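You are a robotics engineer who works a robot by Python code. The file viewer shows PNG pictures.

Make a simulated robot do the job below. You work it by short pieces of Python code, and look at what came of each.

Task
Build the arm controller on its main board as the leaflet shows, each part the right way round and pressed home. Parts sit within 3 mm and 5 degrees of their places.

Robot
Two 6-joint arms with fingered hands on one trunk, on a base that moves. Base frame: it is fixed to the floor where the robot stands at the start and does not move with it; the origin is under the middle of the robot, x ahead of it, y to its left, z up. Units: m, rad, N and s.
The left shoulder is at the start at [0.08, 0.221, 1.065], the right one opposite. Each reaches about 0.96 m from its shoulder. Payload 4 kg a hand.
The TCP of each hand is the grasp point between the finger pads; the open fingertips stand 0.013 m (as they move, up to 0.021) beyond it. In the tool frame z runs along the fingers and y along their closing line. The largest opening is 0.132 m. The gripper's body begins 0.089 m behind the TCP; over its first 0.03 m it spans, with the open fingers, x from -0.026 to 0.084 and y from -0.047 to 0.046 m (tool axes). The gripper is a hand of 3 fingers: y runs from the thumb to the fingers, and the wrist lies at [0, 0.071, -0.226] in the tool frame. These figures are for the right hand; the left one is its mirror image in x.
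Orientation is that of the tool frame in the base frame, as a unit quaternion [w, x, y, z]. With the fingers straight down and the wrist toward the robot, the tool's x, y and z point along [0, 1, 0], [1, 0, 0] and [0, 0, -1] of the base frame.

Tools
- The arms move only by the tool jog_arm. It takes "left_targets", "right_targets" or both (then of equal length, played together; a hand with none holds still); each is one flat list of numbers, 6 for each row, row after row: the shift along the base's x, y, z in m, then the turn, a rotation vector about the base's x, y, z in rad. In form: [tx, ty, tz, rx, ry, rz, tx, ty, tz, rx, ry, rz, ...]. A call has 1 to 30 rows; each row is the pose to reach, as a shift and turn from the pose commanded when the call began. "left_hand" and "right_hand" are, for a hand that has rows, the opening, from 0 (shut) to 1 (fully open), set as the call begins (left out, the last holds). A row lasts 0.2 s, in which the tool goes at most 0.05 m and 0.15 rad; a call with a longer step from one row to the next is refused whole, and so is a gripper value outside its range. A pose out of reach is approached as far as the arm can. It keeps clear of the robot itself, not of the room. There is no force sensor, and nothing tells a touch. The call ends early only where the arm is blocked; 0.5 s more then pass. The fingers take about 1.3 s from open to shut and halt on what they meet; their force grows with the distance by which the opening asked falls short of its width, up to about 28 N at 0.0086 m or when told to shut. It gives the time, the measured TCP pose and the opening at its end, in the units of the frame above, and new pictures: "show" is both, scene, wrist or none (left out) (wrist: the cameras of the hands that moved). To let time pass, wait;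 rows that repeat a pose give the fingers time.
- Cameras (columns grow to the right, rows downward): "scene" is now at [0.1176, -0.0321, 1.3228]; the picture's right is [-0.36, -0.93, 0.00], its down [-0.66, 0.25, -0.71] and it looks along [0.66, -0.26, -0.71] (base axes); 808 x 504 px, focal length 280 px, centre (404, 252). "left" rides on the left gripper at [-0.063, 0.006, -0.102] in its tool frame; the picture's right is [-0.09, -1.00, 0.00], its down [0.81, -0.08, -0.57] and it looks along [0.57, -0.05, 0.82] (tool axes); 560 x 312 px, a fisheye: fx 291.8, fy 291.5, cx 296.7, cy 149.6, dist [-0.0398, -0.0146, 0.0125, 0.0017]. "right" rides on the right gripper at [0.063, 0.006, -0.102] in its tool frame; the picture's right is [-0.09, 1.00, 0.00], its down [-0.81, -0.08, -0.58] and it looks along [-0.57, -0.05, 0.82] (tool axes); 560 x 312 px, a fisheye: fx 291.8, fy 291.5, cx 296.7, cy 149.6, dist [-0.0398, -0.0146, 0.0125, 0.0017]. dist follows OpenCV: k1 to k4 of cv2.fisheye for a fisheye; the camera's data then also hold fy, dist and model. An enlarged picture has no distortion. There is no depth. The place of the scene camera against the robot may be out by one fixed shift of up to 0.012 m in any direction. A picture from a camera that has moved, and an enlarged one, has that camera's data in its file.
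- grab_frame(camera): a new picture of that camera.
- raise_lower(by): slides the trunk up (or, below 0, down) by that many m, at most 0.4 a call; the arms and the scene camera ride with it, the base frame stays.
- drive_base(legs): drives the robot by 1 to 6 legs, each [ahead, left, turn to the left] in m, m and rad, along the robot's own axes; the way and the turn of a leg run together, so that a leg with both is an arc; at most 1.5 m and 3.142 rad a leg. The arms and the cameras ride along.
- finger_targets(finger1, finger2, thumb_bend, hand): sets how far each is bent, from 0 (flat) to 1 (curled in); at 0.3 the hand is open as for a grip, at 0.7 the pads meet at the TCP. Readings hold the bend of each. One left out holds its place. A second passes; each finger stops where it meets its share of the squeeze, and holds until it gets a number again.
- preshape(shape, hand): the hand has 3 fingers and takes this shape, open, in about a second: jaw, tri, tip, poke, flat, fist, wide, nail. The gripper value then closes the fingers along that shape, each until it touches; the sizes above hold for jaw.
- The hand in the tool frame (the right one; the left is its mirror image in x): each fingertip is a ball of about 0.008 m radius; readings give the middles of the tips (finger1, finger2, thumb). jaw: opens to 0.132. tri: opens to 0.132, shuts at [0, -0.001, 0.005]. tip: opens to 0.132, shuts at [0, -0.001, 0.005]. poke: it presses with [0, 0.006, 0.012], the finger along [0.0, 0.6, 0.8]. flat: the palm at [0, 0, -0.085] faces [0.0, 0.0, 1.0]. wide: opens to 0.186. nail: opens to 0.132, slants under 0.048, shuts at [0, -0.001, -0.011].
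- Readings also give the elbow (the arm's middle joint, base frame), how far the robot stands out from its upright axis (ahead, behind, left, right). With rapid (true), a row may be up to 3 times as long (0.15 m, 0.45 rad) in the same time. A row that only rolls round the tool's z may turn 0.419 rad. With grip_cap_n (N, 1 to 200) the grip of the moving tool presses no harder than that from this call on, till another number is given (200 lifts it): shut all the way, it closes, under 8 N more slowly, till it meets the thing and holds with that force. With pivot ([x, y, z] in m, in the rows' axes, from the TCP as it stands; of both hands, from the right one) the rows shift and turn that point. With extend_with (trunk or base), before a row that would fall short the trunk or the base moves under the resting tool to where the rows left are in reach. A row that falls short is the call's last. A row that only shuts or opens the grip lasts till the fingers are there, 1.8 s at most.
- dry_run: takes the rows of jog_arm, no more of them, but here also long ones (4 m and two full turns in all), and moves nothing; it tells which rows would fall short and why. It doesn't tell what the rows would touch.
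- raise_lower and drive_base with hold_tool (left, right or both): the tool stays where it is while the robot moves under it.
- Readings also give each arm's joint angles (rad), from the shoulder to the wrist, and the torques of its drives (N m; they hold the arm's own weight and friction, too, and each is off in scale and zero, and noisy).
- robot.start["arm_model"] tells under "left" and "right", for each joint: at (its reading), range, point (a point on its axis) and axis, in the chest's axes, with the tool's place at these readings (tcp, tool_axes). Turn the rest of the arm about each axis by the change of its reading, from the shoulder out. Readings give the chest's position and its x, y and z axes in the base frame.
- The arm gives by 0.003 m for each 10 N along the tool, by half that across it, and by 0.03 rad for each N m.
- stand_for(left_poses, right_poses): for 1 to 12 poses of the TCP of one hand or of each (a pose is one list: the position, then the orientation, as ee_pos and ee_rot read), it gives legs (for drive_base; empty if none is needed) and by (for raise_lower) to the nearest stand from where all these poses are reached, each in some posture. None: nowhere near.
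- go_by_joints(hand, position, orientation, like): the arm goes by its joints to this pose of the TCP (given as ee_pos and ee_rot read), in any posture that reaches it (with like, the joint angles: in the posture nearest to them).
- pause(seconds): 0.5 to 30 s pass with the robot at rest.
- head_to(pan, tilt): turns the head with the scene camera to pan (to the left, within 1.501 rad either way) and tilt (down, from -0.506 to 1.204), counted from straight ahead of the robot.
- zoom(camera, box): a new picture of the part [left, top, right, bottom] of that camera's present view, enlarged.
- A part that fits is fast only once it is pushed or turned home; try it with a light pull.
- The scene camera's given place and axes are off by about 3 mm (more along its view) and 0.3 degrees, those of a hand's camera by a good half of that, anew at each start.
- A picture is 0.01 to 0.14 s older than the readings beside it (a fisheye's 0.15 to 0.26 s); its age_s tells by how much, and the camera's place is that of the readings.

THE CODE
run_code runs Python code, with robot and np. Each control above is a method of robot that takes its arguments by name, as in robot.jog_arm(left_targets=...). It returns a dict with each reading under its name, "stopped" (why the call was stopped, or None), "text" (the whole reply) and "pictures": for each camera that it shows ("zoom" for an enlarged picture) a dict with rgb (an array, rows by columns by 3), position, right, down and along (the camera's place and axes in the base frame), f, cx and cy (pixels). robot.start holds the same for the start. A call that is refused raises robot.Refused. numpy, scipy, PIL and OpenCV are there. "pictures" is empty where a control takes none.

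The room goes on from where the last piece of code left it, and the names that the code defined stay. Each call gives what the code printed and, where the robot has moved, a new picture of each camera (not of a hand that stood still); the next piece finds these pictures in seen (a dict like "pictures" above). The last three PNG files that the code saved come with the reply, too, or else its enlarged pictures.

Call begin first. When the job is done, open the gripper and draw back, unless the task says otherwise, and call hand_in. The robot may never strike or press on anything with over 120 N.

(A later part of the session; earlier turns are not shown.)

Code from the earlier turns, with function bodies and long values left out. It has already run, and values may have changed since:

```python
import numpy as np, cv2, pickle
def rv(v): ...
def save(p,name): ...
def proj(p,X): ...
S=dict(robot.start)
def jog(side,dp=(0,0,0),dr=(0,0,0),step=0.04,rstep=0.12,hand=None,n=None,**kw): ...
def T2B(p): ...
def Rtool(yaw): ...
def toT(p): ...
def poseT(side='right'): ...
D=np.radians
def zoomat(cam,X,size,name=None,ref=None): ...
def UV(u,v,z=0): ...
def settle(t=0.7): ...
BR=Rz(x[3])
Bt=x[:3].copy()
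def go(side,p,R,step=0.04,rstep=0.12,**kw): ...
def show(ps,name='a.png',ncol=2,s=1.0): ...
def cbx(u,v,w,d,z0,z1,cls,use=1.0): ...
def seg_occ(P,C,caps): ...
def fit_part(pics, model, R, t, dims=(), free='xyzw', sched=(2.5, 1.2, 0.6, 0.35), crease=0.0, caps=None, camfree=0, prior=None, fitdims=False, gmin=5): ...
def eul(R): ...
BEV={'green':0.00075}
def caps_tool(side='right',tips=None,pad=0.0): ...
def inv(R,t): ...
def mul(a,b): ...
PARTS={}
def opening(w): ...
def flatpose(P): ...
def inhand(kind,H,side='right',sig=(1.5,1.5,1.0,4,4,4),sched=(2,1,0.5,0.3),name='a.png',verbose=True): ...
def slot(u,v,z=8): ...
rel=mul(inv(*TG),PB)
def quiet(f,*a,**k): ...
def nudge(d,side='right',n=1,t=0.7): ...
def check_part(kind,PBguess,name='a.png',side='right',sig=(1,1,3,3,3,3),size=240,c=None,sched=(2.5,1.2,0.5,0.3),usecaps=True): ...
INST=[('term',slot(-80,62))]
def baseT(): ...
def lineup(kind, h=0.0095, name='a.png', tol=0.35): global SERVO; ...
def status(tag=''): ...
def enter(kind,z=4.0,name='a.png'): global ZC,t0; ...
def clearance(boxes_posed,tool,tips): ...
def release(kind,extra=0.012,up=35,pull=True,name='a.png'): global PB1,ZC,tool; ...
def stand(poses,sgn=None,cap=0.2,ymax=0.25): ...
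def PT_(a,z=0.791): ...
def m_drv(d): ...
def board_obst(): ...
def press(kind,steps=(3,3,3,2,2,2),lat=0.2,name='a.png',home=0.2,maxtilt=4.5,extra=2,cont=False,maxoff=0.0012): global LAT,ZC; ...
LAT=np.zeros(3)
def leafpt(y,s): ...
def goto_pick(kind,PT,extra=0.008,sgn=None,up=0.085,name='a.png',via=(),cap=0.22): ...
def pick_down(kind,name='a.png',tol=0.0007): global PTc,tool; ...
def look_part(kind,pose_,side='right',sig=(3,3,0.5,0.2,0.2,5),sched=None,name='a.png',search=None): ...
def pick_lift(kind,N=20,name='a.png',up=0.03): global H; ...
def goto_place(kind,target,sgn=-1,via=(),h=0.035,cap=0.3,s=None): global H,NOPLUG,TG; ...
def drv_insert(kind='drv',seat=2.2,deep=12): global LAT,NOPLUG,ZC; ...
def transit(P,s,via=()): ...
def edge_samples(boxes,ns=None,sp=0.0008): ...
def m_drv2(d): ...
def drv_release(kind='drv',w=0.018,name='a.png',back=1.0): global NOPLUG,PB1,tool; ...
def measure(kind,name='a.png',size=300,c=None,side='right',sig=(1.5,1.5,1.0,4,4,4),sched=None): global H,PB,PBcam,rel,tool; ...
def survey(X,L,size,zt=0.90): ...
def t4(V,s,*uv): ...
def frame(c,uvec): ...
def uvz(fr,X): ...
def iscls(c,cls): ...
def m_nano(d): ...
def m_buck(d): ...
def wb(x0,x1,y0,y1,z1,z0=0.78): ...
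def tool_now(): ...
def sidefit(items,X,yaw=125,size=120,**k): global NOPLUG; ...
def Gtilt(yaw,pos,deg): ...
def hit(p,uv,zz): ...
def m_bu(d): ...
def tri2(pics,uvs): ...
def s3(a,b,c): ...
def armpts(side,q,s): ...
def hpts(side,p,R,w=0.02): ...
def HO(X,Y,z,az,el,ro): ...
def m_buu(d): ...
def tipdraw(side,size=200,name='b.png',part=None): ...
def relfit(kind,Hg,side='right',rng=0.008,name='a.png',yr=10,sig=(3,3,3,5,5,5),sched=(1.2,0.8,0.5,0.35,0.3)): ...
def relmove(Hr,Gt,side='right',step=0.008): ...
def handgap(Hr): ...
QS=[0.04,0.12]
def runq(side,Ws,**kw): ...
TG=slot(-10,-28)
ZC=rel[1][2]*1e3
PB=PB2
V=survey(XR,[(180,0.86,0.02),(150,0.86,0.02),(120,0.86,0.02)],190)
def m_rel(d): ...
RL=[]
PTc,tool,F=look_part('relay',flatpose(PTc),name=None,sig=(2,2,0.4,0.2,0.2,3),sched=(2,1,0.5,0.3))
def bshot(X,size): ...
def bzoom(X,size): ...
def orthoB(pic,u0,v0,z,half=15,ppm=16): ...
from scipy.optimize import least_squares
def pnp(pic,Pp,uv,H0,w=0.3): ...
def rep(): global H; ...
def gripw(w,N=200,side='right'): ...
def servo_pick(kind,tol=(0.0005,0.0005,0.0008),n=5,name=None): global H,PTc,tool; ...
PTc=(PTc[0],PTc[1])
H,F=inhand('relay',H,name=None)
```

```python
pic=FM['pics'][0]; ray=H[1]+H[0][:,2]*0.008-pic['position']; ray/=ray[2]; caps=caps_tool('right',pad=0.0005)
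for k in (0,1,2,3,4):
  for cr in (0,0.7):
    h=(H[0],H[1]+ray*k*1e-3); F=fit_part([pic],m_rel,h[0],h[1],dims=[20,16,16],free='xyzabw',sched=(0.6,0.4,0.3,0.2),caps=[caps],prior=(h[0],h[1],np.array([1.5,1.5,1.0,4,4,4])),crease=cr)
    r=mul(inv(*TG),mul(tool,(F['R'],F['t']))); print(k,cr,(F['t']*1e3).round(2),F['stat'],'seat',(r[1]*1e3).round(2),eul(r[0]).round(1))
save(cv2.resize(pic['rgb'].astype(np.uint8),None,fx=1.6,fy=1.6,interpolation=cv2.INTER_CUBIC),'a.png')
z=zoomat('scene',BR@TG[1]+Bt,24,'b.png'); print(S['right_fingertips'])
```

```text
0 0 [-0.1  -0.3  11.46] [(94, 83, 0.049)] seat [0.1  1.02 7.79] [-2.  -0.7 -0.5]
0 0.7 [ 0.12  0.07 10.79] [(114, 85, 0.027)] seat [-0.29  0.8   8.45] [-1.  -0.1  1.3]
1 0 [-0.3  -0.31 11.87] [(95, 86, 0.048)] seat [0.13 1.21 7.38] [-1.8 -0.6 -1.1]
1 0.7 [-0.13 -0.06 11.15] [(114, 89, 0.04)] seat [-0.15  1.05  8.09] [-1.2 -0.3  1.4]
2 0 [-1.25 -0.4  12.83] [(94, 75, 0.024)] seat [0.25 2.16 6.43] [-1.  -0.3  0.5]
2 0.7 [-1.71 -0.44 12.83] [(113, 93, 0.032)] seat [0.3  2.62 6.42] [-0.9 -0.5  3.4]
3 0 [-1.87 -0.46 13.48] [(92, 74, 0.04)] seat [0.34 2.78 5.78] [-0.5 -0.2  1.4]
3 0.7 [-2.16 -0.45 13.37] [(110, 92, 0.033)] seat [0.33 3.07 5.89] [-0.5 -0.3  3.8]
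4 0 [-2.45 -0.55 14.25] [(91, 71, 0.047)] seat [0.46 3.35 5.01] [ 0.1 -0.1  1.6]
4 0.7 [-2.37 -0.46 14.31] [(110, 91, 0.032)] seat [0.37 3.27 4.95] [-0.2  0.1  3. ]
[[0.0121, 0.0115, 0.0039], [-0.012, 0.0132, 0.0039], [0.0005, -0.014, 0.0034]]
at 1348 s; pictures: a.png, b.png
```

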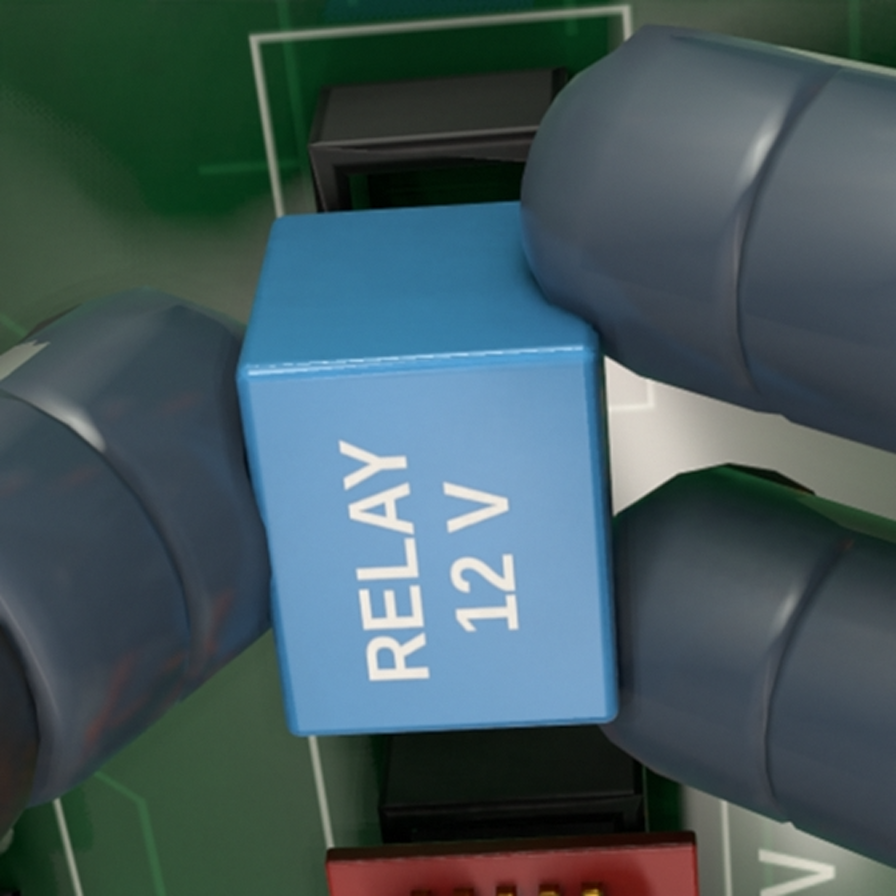

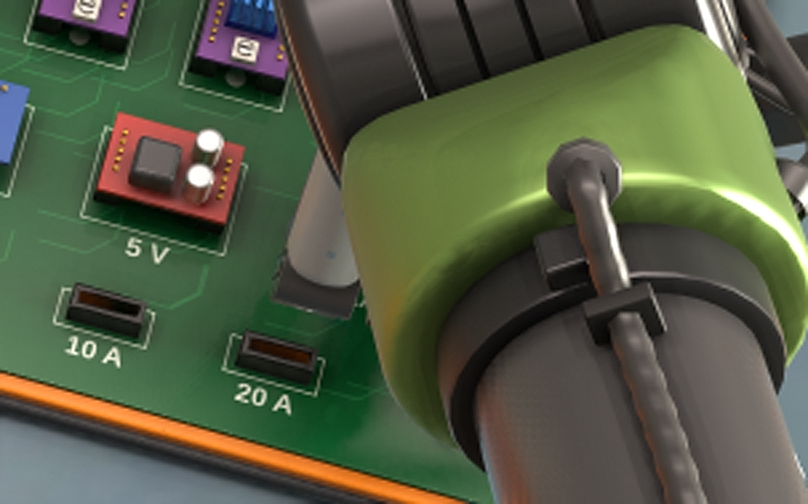

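```python
def textimg(pic):
    r=pic['rgb'].astype(np.float32); return r.min(-1)
def mktempl(pic,P,ztop,hu,hv,res=0.08):
    U,Vv=np.meshgrid(np.arange(-hu,hu+1e-6,res),np.arange(hv,-hv-1e-6,-res)); Q=np.stack([Vv,-U,np.full(U.shape,ztop)],-1)*1e-3
    uv=proj(pic,Q@P[0].T+P[1]).astype(np.float32); return dict(Q=Q,im=cv2.remap(textimg(pic),uv[...,0],uv[...,1],cv2.INTER_CUBIC),res=res,z=ztop)
def textfit(pic,Tm,P,caps=(),sig=2.0,blur=(0.6,0.3,0.12)):
    I=textimg(pic); c=np.array([0,0,Tm['z']*1e-3]); top=P[0]@c+P[1]; R0=P[0]; x=np.zeros(6); ppm=pic['f']/np.linalg.norm(top-pic['position'])*1e-3
    for b in blur:
        Tb=cv2.GaussianBlur(Tm['im'],(0,0),b/Tm['res'])[::3,::3].ravel(); Q=Tm['Q'][::3,::3].reshape(-1,3)-c; Ib=cv2.GaussianBlur(I,(0,0),b*ppm).astype(np.float64)
        ok=np.ones(len(Q),bool)
        if len(caps): ok=~seg_occ(Q@R0.T+top,pic['position'],caps)
        Q=Q[ok]; A=np.stack([Tb[ok],np.ones(len(Q)),Q[:,0]*1e3,Q[:,1]*1e3],1); Ap=np.linalg.pinv(A)
        def f(x):
            uv=proj(pic,Q@(rv(np.radians(x[:3]))@R0).T+top+x[3:]*1e-3); y=ndi.map_coordinates(Ib,[uv[:,1],uv[:,0]],order=1,mode='nearest'); y=y-y.mean(); y/=y.std()+1e-6
            return np.r_[(y-A@(Ap@y))*0.6,x[:2]/sig]
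        r=least_squares(f,x,diff_step=None,jac=lambda x:np.stack([(f(x+d)-f(x-d))/0.04 for d in np.eye(6)*0.02],1)); x=r.x
    R=rv(np.radians(x[:3]))@R0; return (R,top+x[3:]*1e-3-R@c),r.fun[:-2].std()/0.6
import scipy.ndimage as ndi
F0=fit_part([V[0]],m_rel,RL[0]['R'],RL[0]['t'],dims=[20,16,16],free='xyzw',sched=(0.8,0.5,0.3),crease=0.7); print(F0['t'],F0['stat'])
TMP={'relay':mktempl(V[0],(F0['R'],F0['t']),16,8.6,6.2)}; save(np.repeat(TMP['relay']['im'].clip(0,255).astype(np.uint8)[...,None],3,-1),'b.png')
for k in (0,2,4):
    Hn,e=textfit(pic,TMP['relay'],(H[0],H[1]+ray*k*1e-3),caps); r=mul(inv(*TG),mul(tool,Hn)); print((Hn[1]*1e3).round(2),round(e,3),'seat',(r[1]*1e3).round(2),eul(r[0]).round(1),'top',((r[0]@[0,0,0.016]+r[1])*1e3).round(2))
```

```text
[0.577  0.0729 0.7935] [(136, 126, 0.054)]
[-0.26 -0.24 11.67] 0.219 seat [0.04 1.18 7.58] [-1.  -0.1  1.4] top [ 0.    0.79 23.57]
[-0.26 -0.24 11.67] 0.223 seat [0.04 1.17 7.58] [-1.  -0.1  1.4] top [ 0.    0.78 23.58]
[-0.25 -0.24 11.67] 0.227 seat [0.04 1.17 7.59] [-1.  -0.1  1.4] top [ 0.    0.78 23.58]
at 1348 s; pictures: b.png
```

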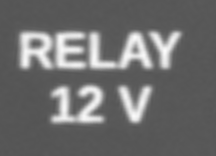

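```python
def rect(pic,P,z,half=12,ppm=30,ticks=()):
    a=np.arange(-half*ppm,half*ppm)/ppm; U,Vv=np.meshgrid(a,-a); Q=np.stack([Vv,-U,np.full(U.shape,z)],-1)*1e-3
    uv=proj(pic,Q@P[0].T+P[1]).astype(np.float32); im=cv2.remap(pic['rgb'].astype(np.uint8),uv[...,0],uv[...,1],cv2.INTER_CUBIC)
    for u_,v_ in ticks:
        for s_ in(-1,1):
            for j in range(0,2*half*ppm,10): cv2.circle(im,(int((s_*u_+half)*ppm),j),0,(255,0,0)); cv2.circle(im,(j,int((s_*v_+half)*ppm)),0,(255,0,0))
    return im
show([rect(pic,Hn,16,ticks=[(10,8)]),rect(V[0],(F0['R'],F0['t']),16,ticks=[(10,8)])],'a.png',2)
```

```text
at 1348 s; pictures: a.png
```

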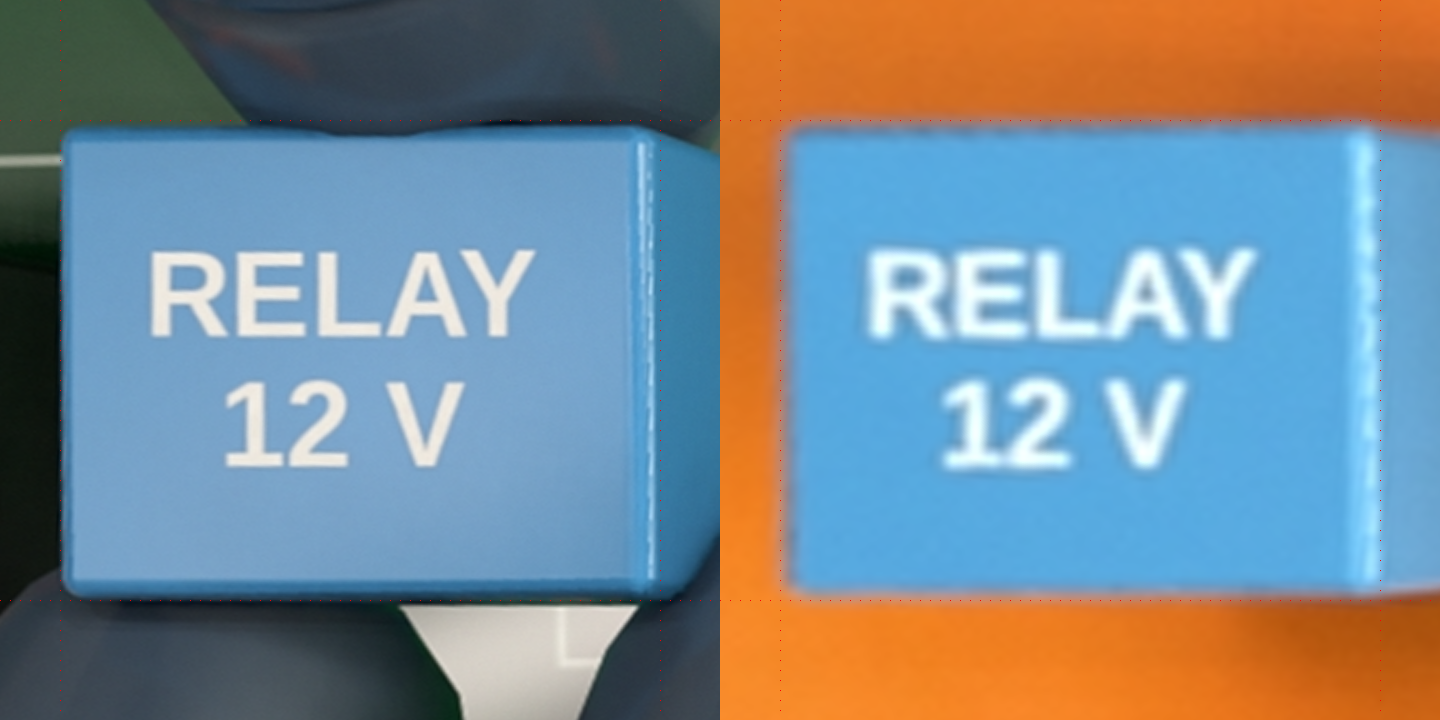

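```python
c16=np.array([0,0,0.016]); top=Hn[0]@(c16+[0,0.00028,0])+Hn[1]; top=pic['position']+(top-pic['position'])*1.022; Hc=(Hn[0],top-Hn[0]@c16)
TMP['relay']=mktempl(pic,Hc,16,8.4,6.0)
def m_top(model,z): return lambda d:[(a-[0,0,z*1e-3],b-[0,0,z*1e-3],c,u) for a,b,c,u in model(d)]
# height of the body, from the survey views where it stood upright
for v in V:
    P_,e=textfit(v,TMP['relay'],(F0['R'],F0['t']),sig=0.01); tp=P_[0]@c16+P_[1]
    out=[]
    for hh in (15.5,16,16.5):
        F=fit_part([v],lambda d:[cbx(0,0,d[0],d[1],-d[2],0,'sky')],P_[0],tp,dims=[20,16,hh],free='w',fitdims=[0,1,2],sched=(0.8,0.5,0.3)); out.append(np.round(F['dims'],2))
    print(P_[1],round(e,2),out)
print(BEV)
```

```text
[0.577  0.0753 0.7903] 0.29 [array([20.36, 16.31, 14.53]), array([20.36, 16.32, 17.05]), array([20.36, 16.32, 17.04])]
[0.578  0.0749 0.7904] 0.28 [array([20.29, 16.13, 17.25]), array([20.29, 16.13, 17.24]), array([20.29, 16.13, 17.25])]
[0.578  0.0747 0.7909] 0.26 [array([20.29, 15.99, 11.96]), array([20.29, 15.99, 16.8 ]), array([20.29, 15.99, 16.81])]
{'green': 0.00075, 'purple': 0.00015, 'blue': 0.0001, 'black': 0.0002, 'silver': 0.0003, 'pcb': 0.00015, 'red': 0.00015, 'grey': 0.001, 'usb': 0.0006, 'sky': 0.0006}
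at 1348 s; pictures: none, as the robot has not moved
```

```python
BEV['sky']=0.0004; PARTS['relay']['dims']=[20,16,17]; TMP['relay']['Q']=TMP['relay']['Q']+[0,0,0.001]; TMP['relay']['z']=17; PARTS['relay']['G']=(PARTS['term']['G'][0],np.array([0.0,0,0.0158]))
_fit_part=globals().get('_fit_part',fit_part)
def fit_text(kind,pic,P0,caps,sig=(4,4,4)):
    P=PARTS[kind]; Tm=TMP[kind]; c=np.array([0,0,Tm['z']*1e-3]); Pn=P0; mt=m_top(P['model'],Tm['z'])
    for it in range(2):
        Pn,e=textfit(pic,Tm,Pn,caps,sig=max(0.01,min(sig[0],1.0)*(1 if it==0 else 0.2)),blur=(1.0,0.5,0.25,0.12) if it==0 else (0.12,)); tp=Pn[0]@c+Pn[1]
        F=_fit_part([pic],mt,Pn[0],tp,dims=P['dims'],free='xyzabw',sched=(1.0,0.6,0.4,0.3),caps=[caps] if len(caps) else None,prior=(Pn[0],tp,np.array([0.03,0.03,0.03,sig[0],sig[1],0.1])),crease=0)
        Pn=(F['R'],F['t']-F['R']@c)
    F['t']=Pn[1]; F['text']=e
    if e>0.55: print('  text fit poor %.2f'%e)
    return F
def fit_part(pics,model,R,t,dims=(),free='xyzw',sched=(2.5,1.2,0.6,0.35),caps=None,prior=None,**kw):
    for kind in TMP:
        if model is PARTS[kind]['model'] and len(pics)==1 and not kw.get('fitdims'):
            return fit_text(kind,pics[0],(R,t),caps[0] if caps else (),sig=prior[2][3:] if prior is not None else (4,4,4))
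    return _fit_part(pics,model,R,t,dims=dims,free=free,sched=sched,caps=caps,prior=prior,**kw)
H=(Hc[0],Hc[1]-Hc[0][:,2]*0.001); measure('relay','a.png'); print(FM['text']); measure('relay',None)
```

```text
board: n 604 inl 578 res 0.012 shift mm [0.2 0.3 0. ] rot [ 0.04  0.   -0.05]
in hand [-1.65 -0.41 14.53] [-1.8 -1.4  0.7] sd [0.03 0.03 0.03 0.28 0.37 0.09] [(92, 83, 0.031)] >> seat [0.32 2.56 4.73] ypr [-0.98 -0.25  1.18]
0.052568481205092804
board: n 610 inl 583 res 0.013 shift mm [0.2 0.3 0. ] rot [ 0.04  0.   -0.05]
in hand [-1.66 -0.41 14.55] [-1.8 -1.4  0.7] sd [0.03 0.03 0.03 0.27 0.37 0.09] [(92, 86, 0.032)] >> seat [0.33 2.56 4.7 ] ypr [-0.99 -0.24  1.15]
at 1348 s; pictures: a.png
```

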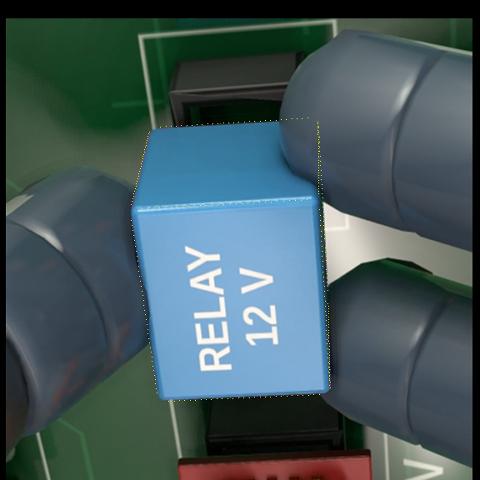

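```python
nudge((0,0,6),n=2); lineup('relay',h=0.008,name=None); enter('relay',z=3.0,name='a.png'); print(S['right_fingertips'])
```

```text
board: n 598 inl 561 res 0.014 shift mm [ 0.7  1.1 -0.8] rot [ 0.04 -0.04  0.01]
in hand [-1.52 -0.7  15.43] [-0.5 -0.   1.5] sd [0.03 0.02 0.03 0.37 0.35 0.1 ] [(105, 100, 0.032)] >> seat [0.53 2.41 6.93] ypr [-1.87 -1.5  -0.19]
  at [-0.35  0.11 10.78] ypr [-0.03 -0.16  0.03]
  at [-0.25 -0.59  8.23] ypr [-0.04 -0.09  0.  ]
aim centre [-0.08 -0.2   8.08]
enter seat [0.08 0.1  4.29] ypr [-0.6 -0.8  0.8] tool [-28.6 -41.8  27.2] H [-1.8 -0.6 14.9] F [ 1.1 -0.7  0.9]
[[0.0122, 0.0135, 0.0048], [-0.012, 0.0129, 0.0037], [-0.0011, -0.0154, 0.0031]]
at 1355 s; pictures: scene, a.png
```

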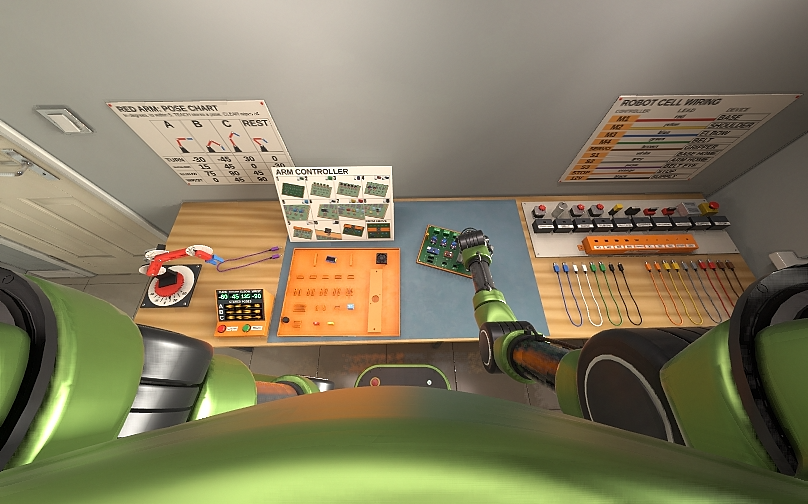

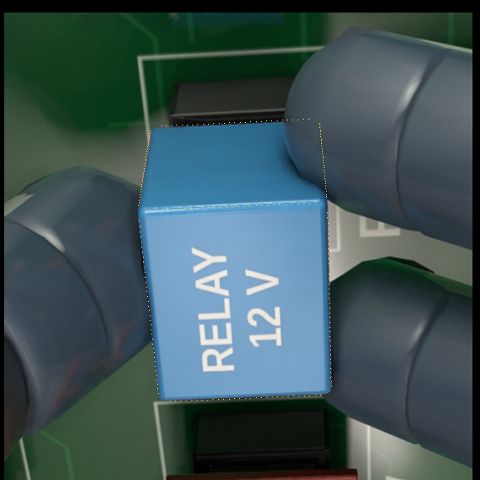

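```python
ok=press('relay',steps=(2,2,2.5),lat=0.15,home=0.0,name='a.png'); print(ok,S['right_fingertips'],clearance(board_obst(),tool,S['right_fingertips']))
```

```text
cmd 1.0 seat [0.07 0.18 3.97] ypr [-0.9 -0.8  0.2] tool [-28.5 -41.4  26.4] H [-1.6 -0.5 14.5] F [-0.4 -0.5  4.4]
cmd -1.0 seat [0.19 0.43 2.58] ypr [-1.1 -0.8  0.7] tool [-28.4 -41.5  25.2] H [-1.9 -0.4 14.6] F [-0.  -0.9  5. ]
cmd -3.5 seat [0.13 0.48 2.27] ypr [-1.2 -1.3  0.3] tool [-28.5 -41.3  24.5] H [-1.7 -0.5 14.3] F [-0.5  0.3  7.1]
False [[0.0122, 0.0135, 0.0048], [-0.012, 0.0129, 0.0037], [-0.0005, -0.0142, 0.0032]] (np.float64(8.3), 'drv40', 7)
at 1360 s; pictures: scene, a.png
```

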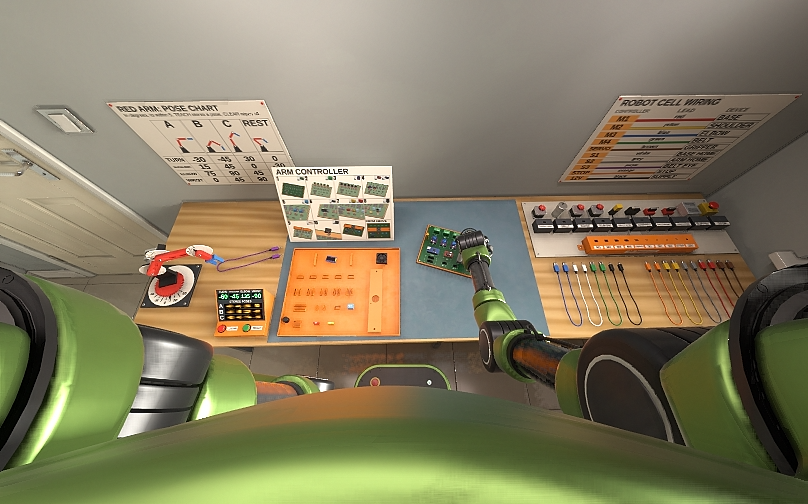

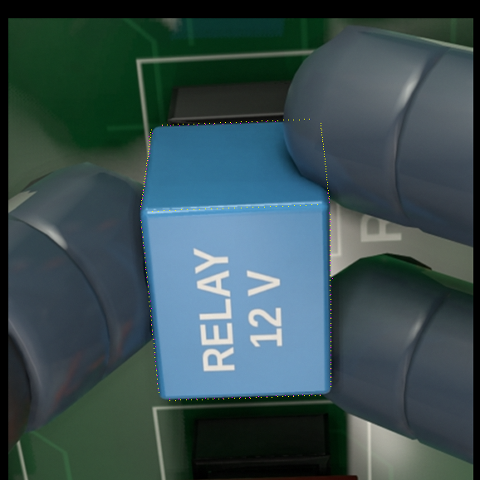

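```python
gripw(0.0065); ok=press('relay',steps=(2,2,2,2,2),lat=0.15,home=0.0,name='a.png',cont=True); print(ok,S['right_fingertips'],clearance(board_obst(),tool,S['right_fingertips']))
```

```text
asked 6.5 reads 14.6 [[12.8, 11.8, 4.0], [-12.3, 12.2, 4.2], [0.3, -14.1, 2.7]]
cmd -5.5 seat [0.03 0.62 1.78] ypr [-2.1 -3.1  0.1] tool [-28.5 -41.4  23.2] H [-1.9 -0.3 13.4] F [-0.6 -2.1  8.2]
cmd -7.5 seat [0.06 0.64 1.52] ypr [-2.2 -3.  -0.2] tool [-28.4 -41.2  22.7] H [-1.8 -0.3 13.2] F [-2.9 -1.9 13.1]
cmd -9.5 seat [ 0.19  0.79 -0.92] ypr [-2.4 -2.5 -0.1] tool [-28.2 -41.2  20.4] H [-2.  -0.2 13.3] F [-2.3 -3.3 11.2]
cmd -11.5 seat [ 0.2   0.8  -0.94] ypr [-2.4 -2.3 -0.1] tool [-28.2 -41.2  20.2] H [-2.  -0.2 13.1] F [-0.  -2.8 11.3]
True [[0.0128, 0.0118, 0.004], [-0.0123, 0.0122, 0.0042], [0.0003, -0.0131, 0.0022]] (np.float64(6.5), 'drv40', 7)
at 1366 s; pictures: scene, right, a.png
```

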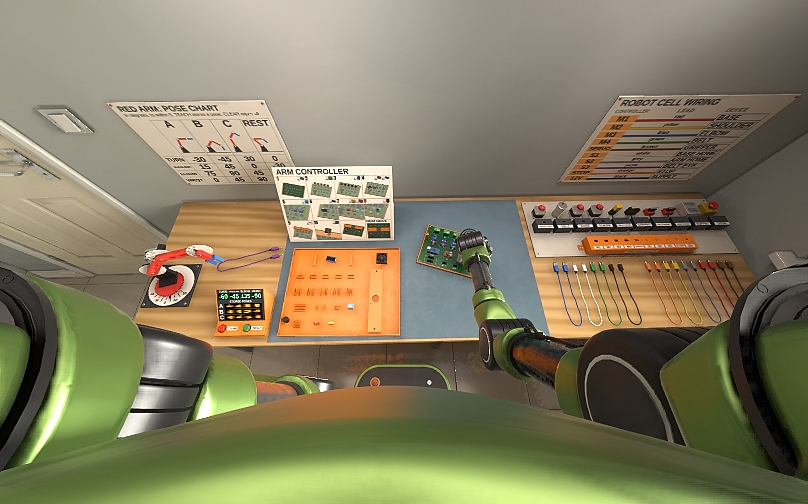

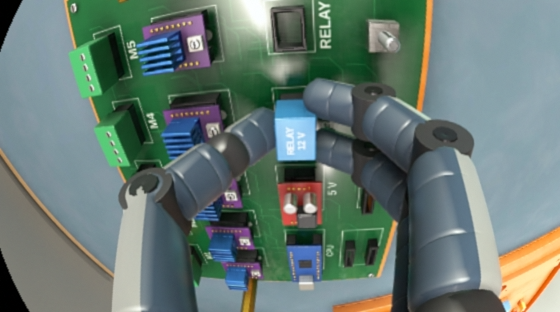

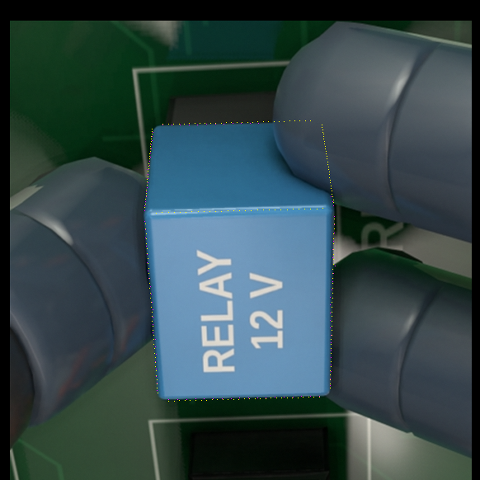

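```python
release('relay',extra=0.005); INST.append(('relay',slot(40,-28,7.5)))
```

```text
pull seat [ 0.2   0.76 -0.95] ypr [-2.7 -1.8  0.7] tool [-28.5 -41.8  21.8] H [-2.4 -0.7 14.7] F [-1.5  2.1 -0.3]
board: n 598 inl 576 res 0.010 shift mm [-0.4  0.7 -0.4] rot [-0.    0.03 -0.03]
>> seat err [ 0.08  0.83 -1.48] ypr [-2.82 -0.88  0.08] [(120, 115, 0.042)] sd [0.02 0.03 0.03 0.29 0.29 0.1 ] | tool [-29.38 -41.78  55.68]
at 1374 s; pictures: scene, right, a.png
```

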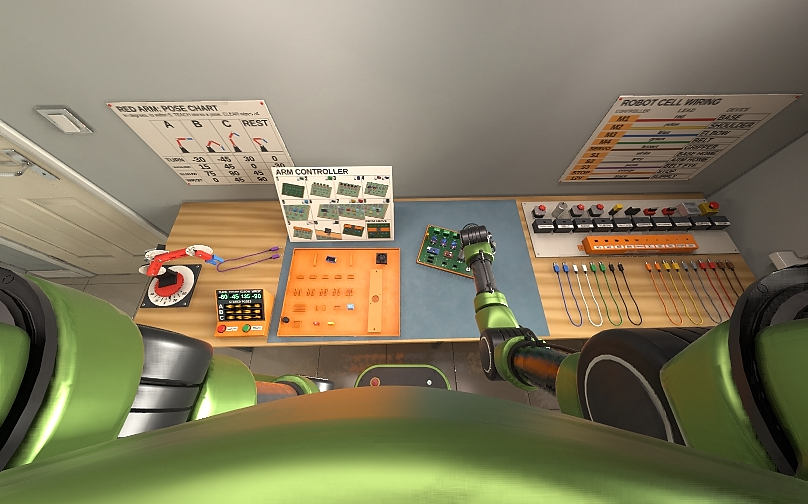

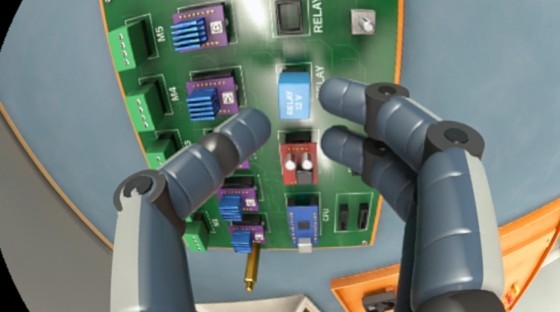

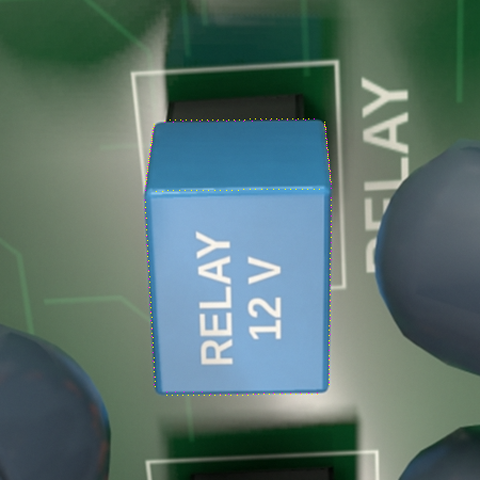

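```python
TMP['relay']['Q'][...,:2]*=0.995
QS[:]=[0.04,0.12]; PT2=PT_((0,0.5775,0.025),0.790)
F=goto_pick('relay',PT2,extra=0.012,sgn=-1,name=None); F=pick_down('relay',tol=0.01); servo_pick('relay',name='a.png')
```

```text
stand [ 0.263  0.2   -0.16   1.52 ]
path arm 0 0.008
part T [0.5778 0.0256 0.7909] [ 0.7 -0.   0.1] [(120, 105, 0.041)] | tool-grasp mm [ 0.06  0.13 28.85] deg [-0.4  0.1 -0.1]
part T [0.5764 0.0245 0.7908] [0.3 0.  0.1] [(120, 97, 0.033)] | tool-grasp mm [-0.25  0.43 18.25] deg [-0.2  0.1 -0.1]
part T [0.5769 0.0232 0.7907] [ 0.4 -0.1 -0. ] [(120, 97, 0.025)] | tool-grasp mm [ 0.44 -0.09  0.58] deg [ 0.3 -0.3 -0.1]
  servo err [-0.18  0.38  0.82] [(120, 100, 0.032)]
  servo err [-0.31  0.23  0.1 ] [(120, 99, 0.034)]
at 1386 s; pictures: scene, right, left, a.png
```

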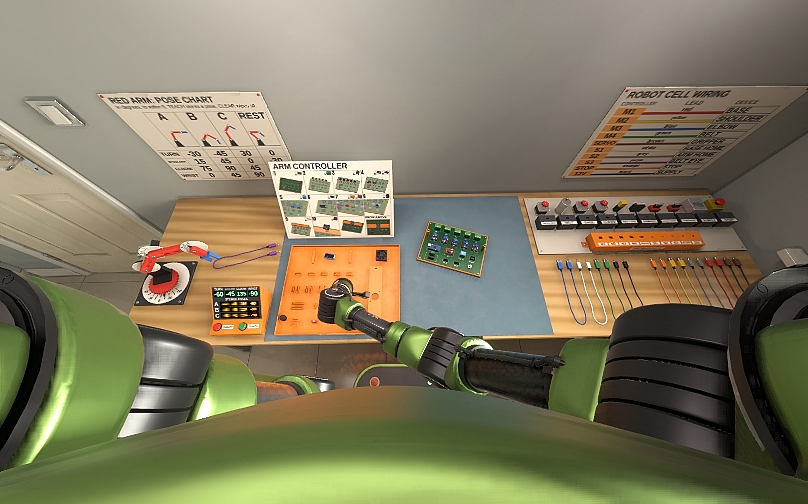

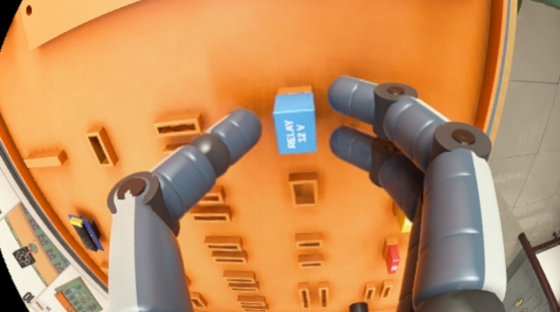

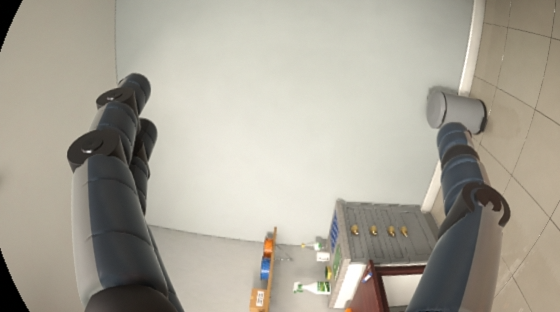

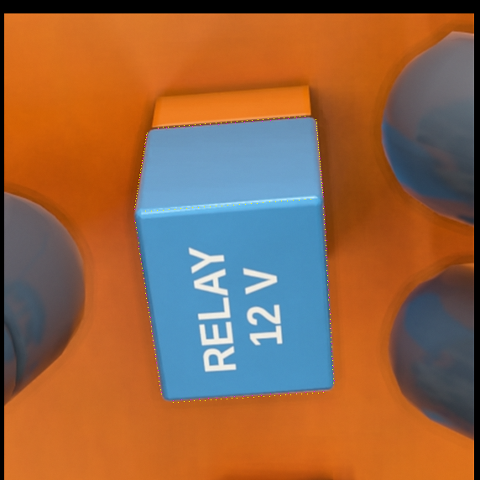

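```python
gripw(0.019); gripw(0.0095); jog('right',[0,0,0.012],step=0.003); jog('right',[0,0,0.03],step=0.015); settle(); H,F=inhand('relay',H,name='c.png')
QS[:]=[0.03,0.10]
goto_place('relay',slot(80,-28),sgn=-1,cap=0.2); lineup('relay',h=0.008,name=None); enter('relay',z=3.0,name='a.png'); print(S['right_fingertips'])
```

```text
asked 19.0 reads 18.4 [[11.7, 16.6, 5.3], [-11.0, 16.0, 5.1], [0.0, -17.2, 3.4]]
asked 9.5 reads 16.1 [[12.1, 12.8, 3.6], [-11.3, 14.3, 5.2], [-0.5, -13.6, 2.5]]
in hand mm [-0.04 -0.15 13.9 ] rot(tool axes) [ 1.82  0.09 -4.58] sd [0.03 0.03 0.03 0.25 0.33 0.09] [(98, 98, 0.022)]
stand [ 0.2  -0.16  1.52] 0.26
path arm 0 0.012
clearance [(np.float64(12.1), 'relay40', 3), (np.float64(8.5), 'drv80', 7), (np.float64(4.8), 'drv80', 7)]
board: n 589 inl 526 res 0.023 shift mm [ 0.3 -0.5 -0.4] rot [ 0.04 -0.11 -0.02]
in hand [-0.09 -0.2  13.93] [ 1.8  0.  -4.8] sd [0.03 0.03 0.03 0.26 0.33 0.09] [(98, 95, 0.015)] >> seat [ 0.38  0.72 35.68] ypr [ 0.08  0.39 -0.02]
  at [-0.07  0.06  9.54] ypr [ 0.15 -0.15  0.12]
  at [-0.26  0.37  7.82] ypr [ 0.15 -0.14  0.08]
aim centre [-0.09  0.12  7.94]
enter seat [ 0.14 -0.13  4.61] ypr [ 0.8  0.2 -0.6] tool [-27.8 -79.9  26. ] H [ 0.2 -0.4 13.4] F [-0.9  0.3  3.1]
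[[0.0121, 0.0117, 0.0039], [-0.0119, 0.0149, 0.0043], [0.0001, -0.0143, 0.003]]
at 1407 s; pictures: scene, right, c.png, a.png
```

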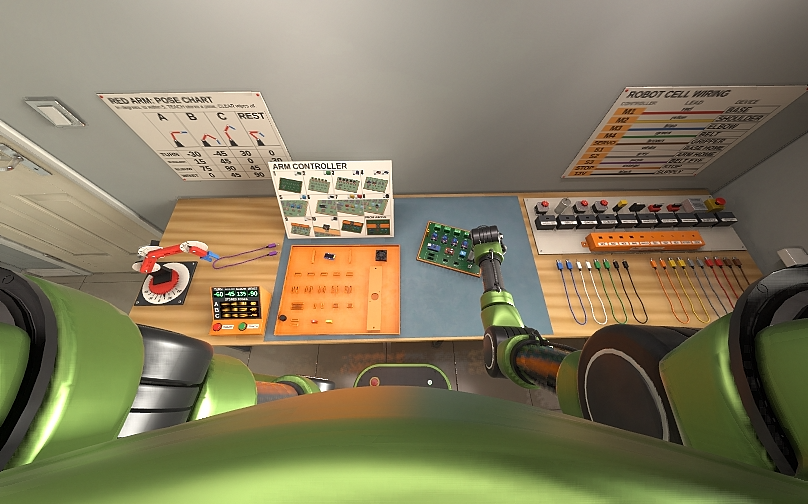

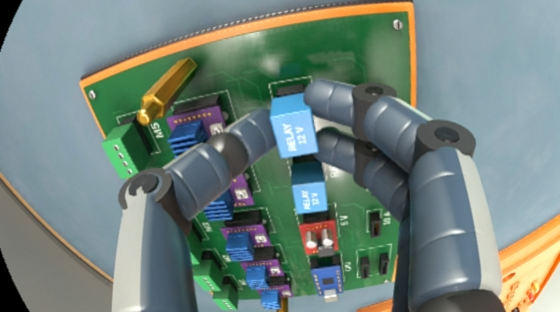

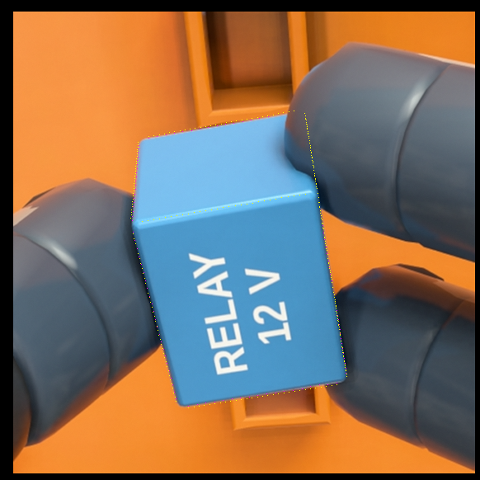

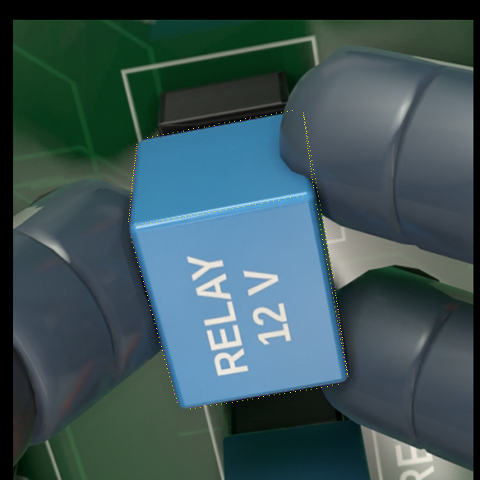

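```python
ok=press('relay',steps=(2,2,2.5,2),lat=0.15,home=0.3,name='a.png'); print(ok,S['right_fingertips'],clearance(board_obst(),tool,S['right_fingertips']))
```

```text
cmd 1.0 seat [ 0.07 -0.05  4.3 ] ypr [ 0.8 -0.2 -0.7] tool [-28.  -79.8  25.5] H [ 0.3 -0.4 13.2] F [ 2.7 -1.2  0.2]
cmd -1.0 seat [ 0.1  -0.05  3.78] ypr [ 0.8 -0.1 -0.6] tool [-27.8 -79.8  24.7] H [ 0.3 -0.3 13. ] F [-0.4 -0.4  6. ]
cmd -3.5 seat [0.08 0.22 2.41] ypr [ 0.9 -0.4  0.1] tool [-27.9 -79.7  23.2] H [ 0.1 -0.3 12.8] F [0.4 0.9 7.5]
cmd -5.5 seat [ 0.19  0.38 -0.46] ypr [ 1.1 -0.2 -0.1] tool [-27.7 -79.5  20.5] H [ 0.2 -0.3 12.9] F [-2.1 -0.3  8.4]
cmd -7.5 seat [ 0.18  0.42 -0.82] ypr [ 1.2 -0.2 -0. ] tool [-27.7 -79.3  19.9] H [ 0.3 -0.2 12.7] F [-0.2 -1.   7.3]
True [[0.0121, 0.0117, 0.0039], [-0.0119, 0.0149, 0.0043], [0.0001, -0.0143, 0.003]] (np.float64(3.5), 'drv80', 7)
at 1413 s; pictures: scene, right, a.png
```

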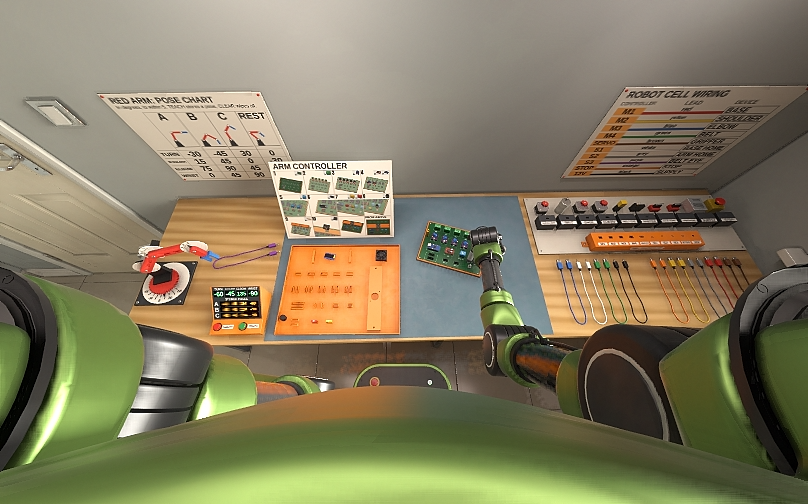

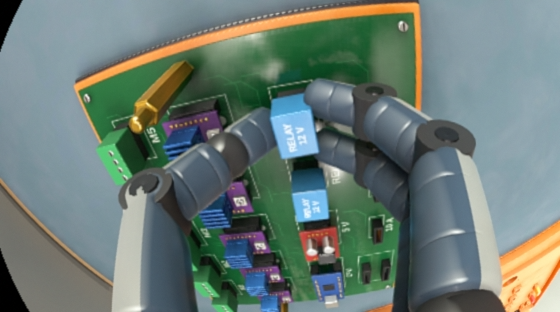

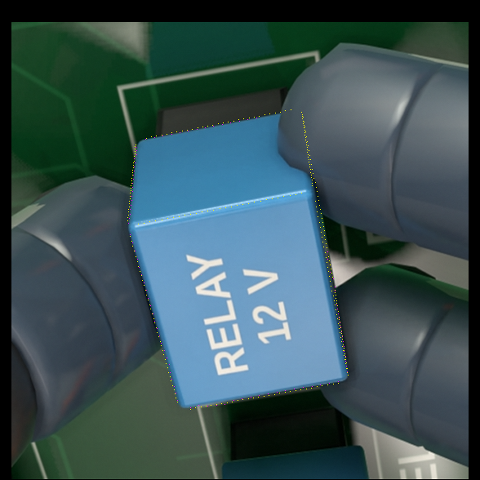

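```python
press('relay',steps=(2.5,),lat=0.15,home=-9,name=None,cont=True)
z=rel[1][2]*1e3; nudge(-LAT+[0,0,z-ZC+3.2],n=4); quiet(measure,'relay',None); status('pull'); nudge((0,0,-4.2),n=2)
jog('right',hand=opening(0.021)); settle(0.5); nudge((-0.7,0,35),n=3); PB1,tool,F=check_part('relay',PB); INST.append(('relay',slot(80,-28,7.5)))
TG=slot(40,-28); _=check_part('relay',slot(40,-28,7.5),name='b.png',c=UV(50,-40,0))
```

```text
cmd -10.0 seat [ 0.26  0.41 -0.86] ypr [ 1.2 -0.4  0.1] tool [-27.6 -79.5  19.5] H [ 0.2 -0.1 12.4] F [-2.8 -1.  13.4]
pull seat [ 0.06  0.36 -0.71] ypr [ 1.2 -0.6  0.9] tool [-28.2 -79.8  21.6] H [-0.1 -0.7 14.3] F [ 2.4  2.2 -5.3]
board: n 550 inl 527 res 0.014 shift mm [0.7 0.1 0.1] rot [-0.04 -0.08 -0.1 ]
>> seat err [ 0.05  0.38 -1.15] ypr [ 1.22 -0.64  0.9 ] [(120, 116, 0.045)] sd [0.03 0.03 0.03 0.28 0.2  0.09] | tool [-29.57 -80.18  55.17]
board: n 547 inl 525 res 0.011 shift mm [0.7 0.1 0.1] rot [-0.04 -0.06 -0.11]
>> seat err [ 0.13  0.84 -0.79] ypr [-2.44 -1.   -0.03] [(120, 108, 0.016)] sd [0.02 0.03 0.03 0.47 0.29 0.1 ] | tool [-29.55 -80.15  55.15]
at 1421 s; pictures: scene, right, a.png, b.png
```

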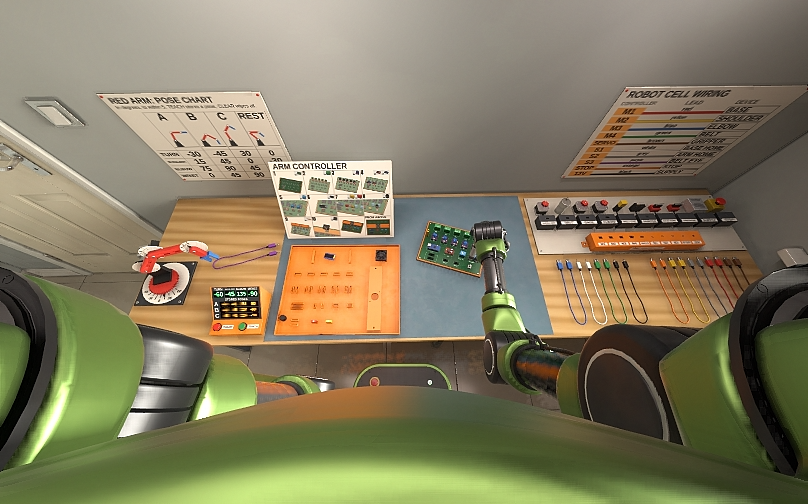

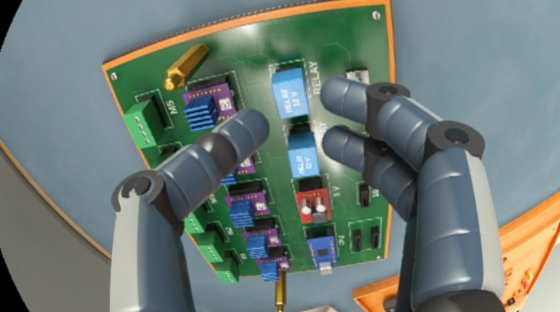

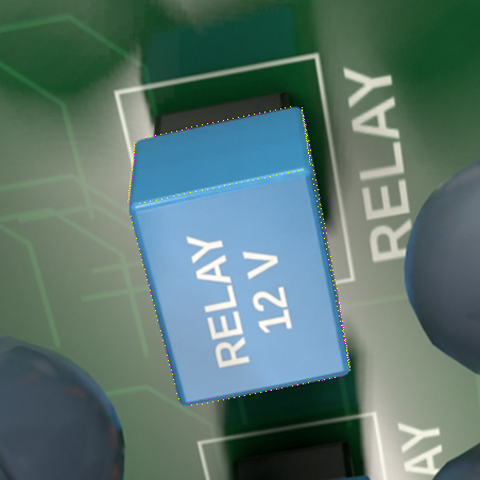

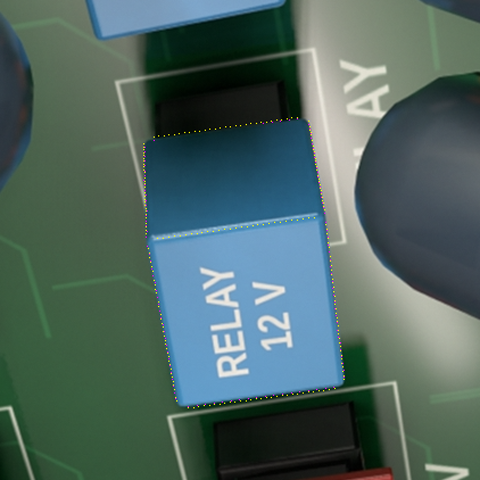

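```python
QS[:]=[0.04,0.12]; jog('right',hand=0.45); p,R=poseT(); go('right',[p[0],p[1],0.90],R,step=0.025)
z=toT(robot.zoom(camera='scene',box=[300,235,370,280])['pictures']['zoom']); save(z['rgb'],'b.png')
m=(z['rgb'][...,2].astype(int)>z['rgb'][...,0].astype(int)+25)&(z['rgb'][...,0]<90); m[:150]=0; ys,xs=np.nonzero(m); XO=hit(z,(np.median(xs),np.median(ys)),0.796)-[0.004,0.003,0]; print(XO)
ps=[(Rtool(D(y)),np.r_[XO[:2],0.87]) for y in (85,110,140)]; print(stand(ps,-1))
```

```text
[0.7622 0.1203 0.796 ]
[0.2107 0.2    0.16   1.49  ]
at 1423 s; pictures: scene, right, b.png
```

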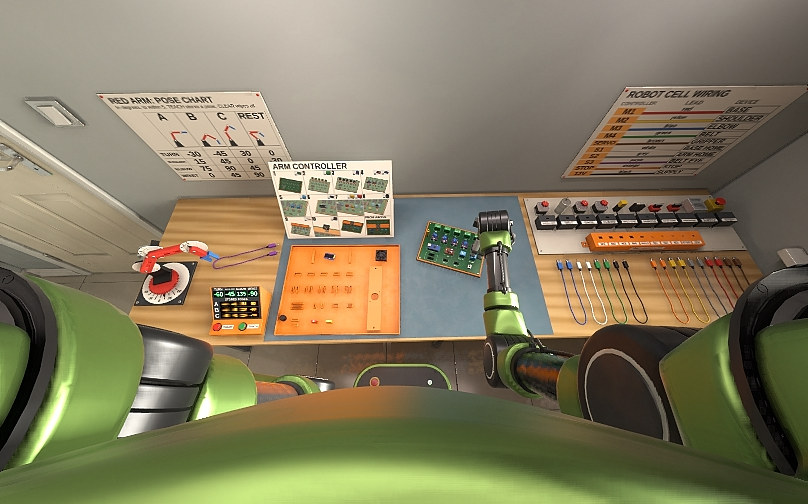

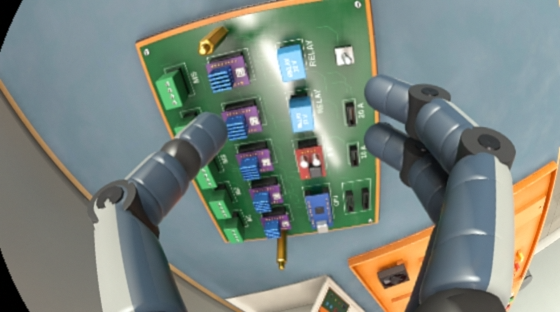

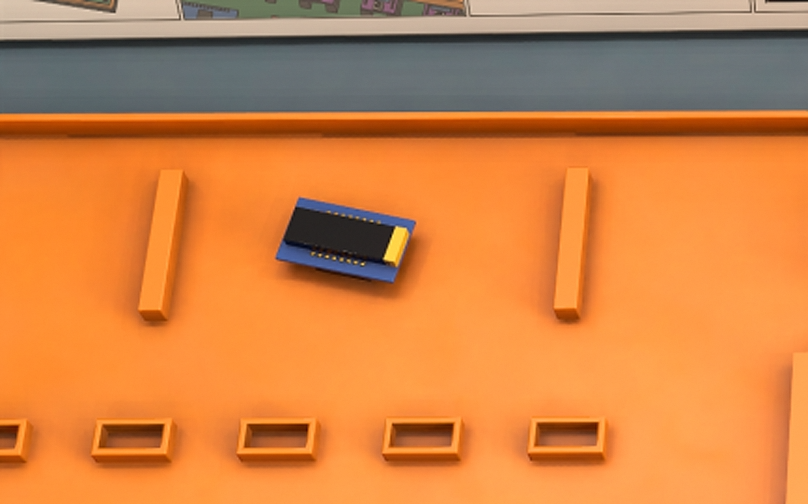

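```python
transit((Rtool(D(140)),np.r_[XO[:2],0.90]-[0.02,0,0]),(0.2,0.16,1.49))
V=survey(XO,[(140,0.85,0.02),(110,0.85,0.02),(82,0.85,0.02)],120)
show(V,'a.png',3,0.8)
```

```text
path arm 0 0.017
at 1436 s; pictures: scene, right, left, a.png
```

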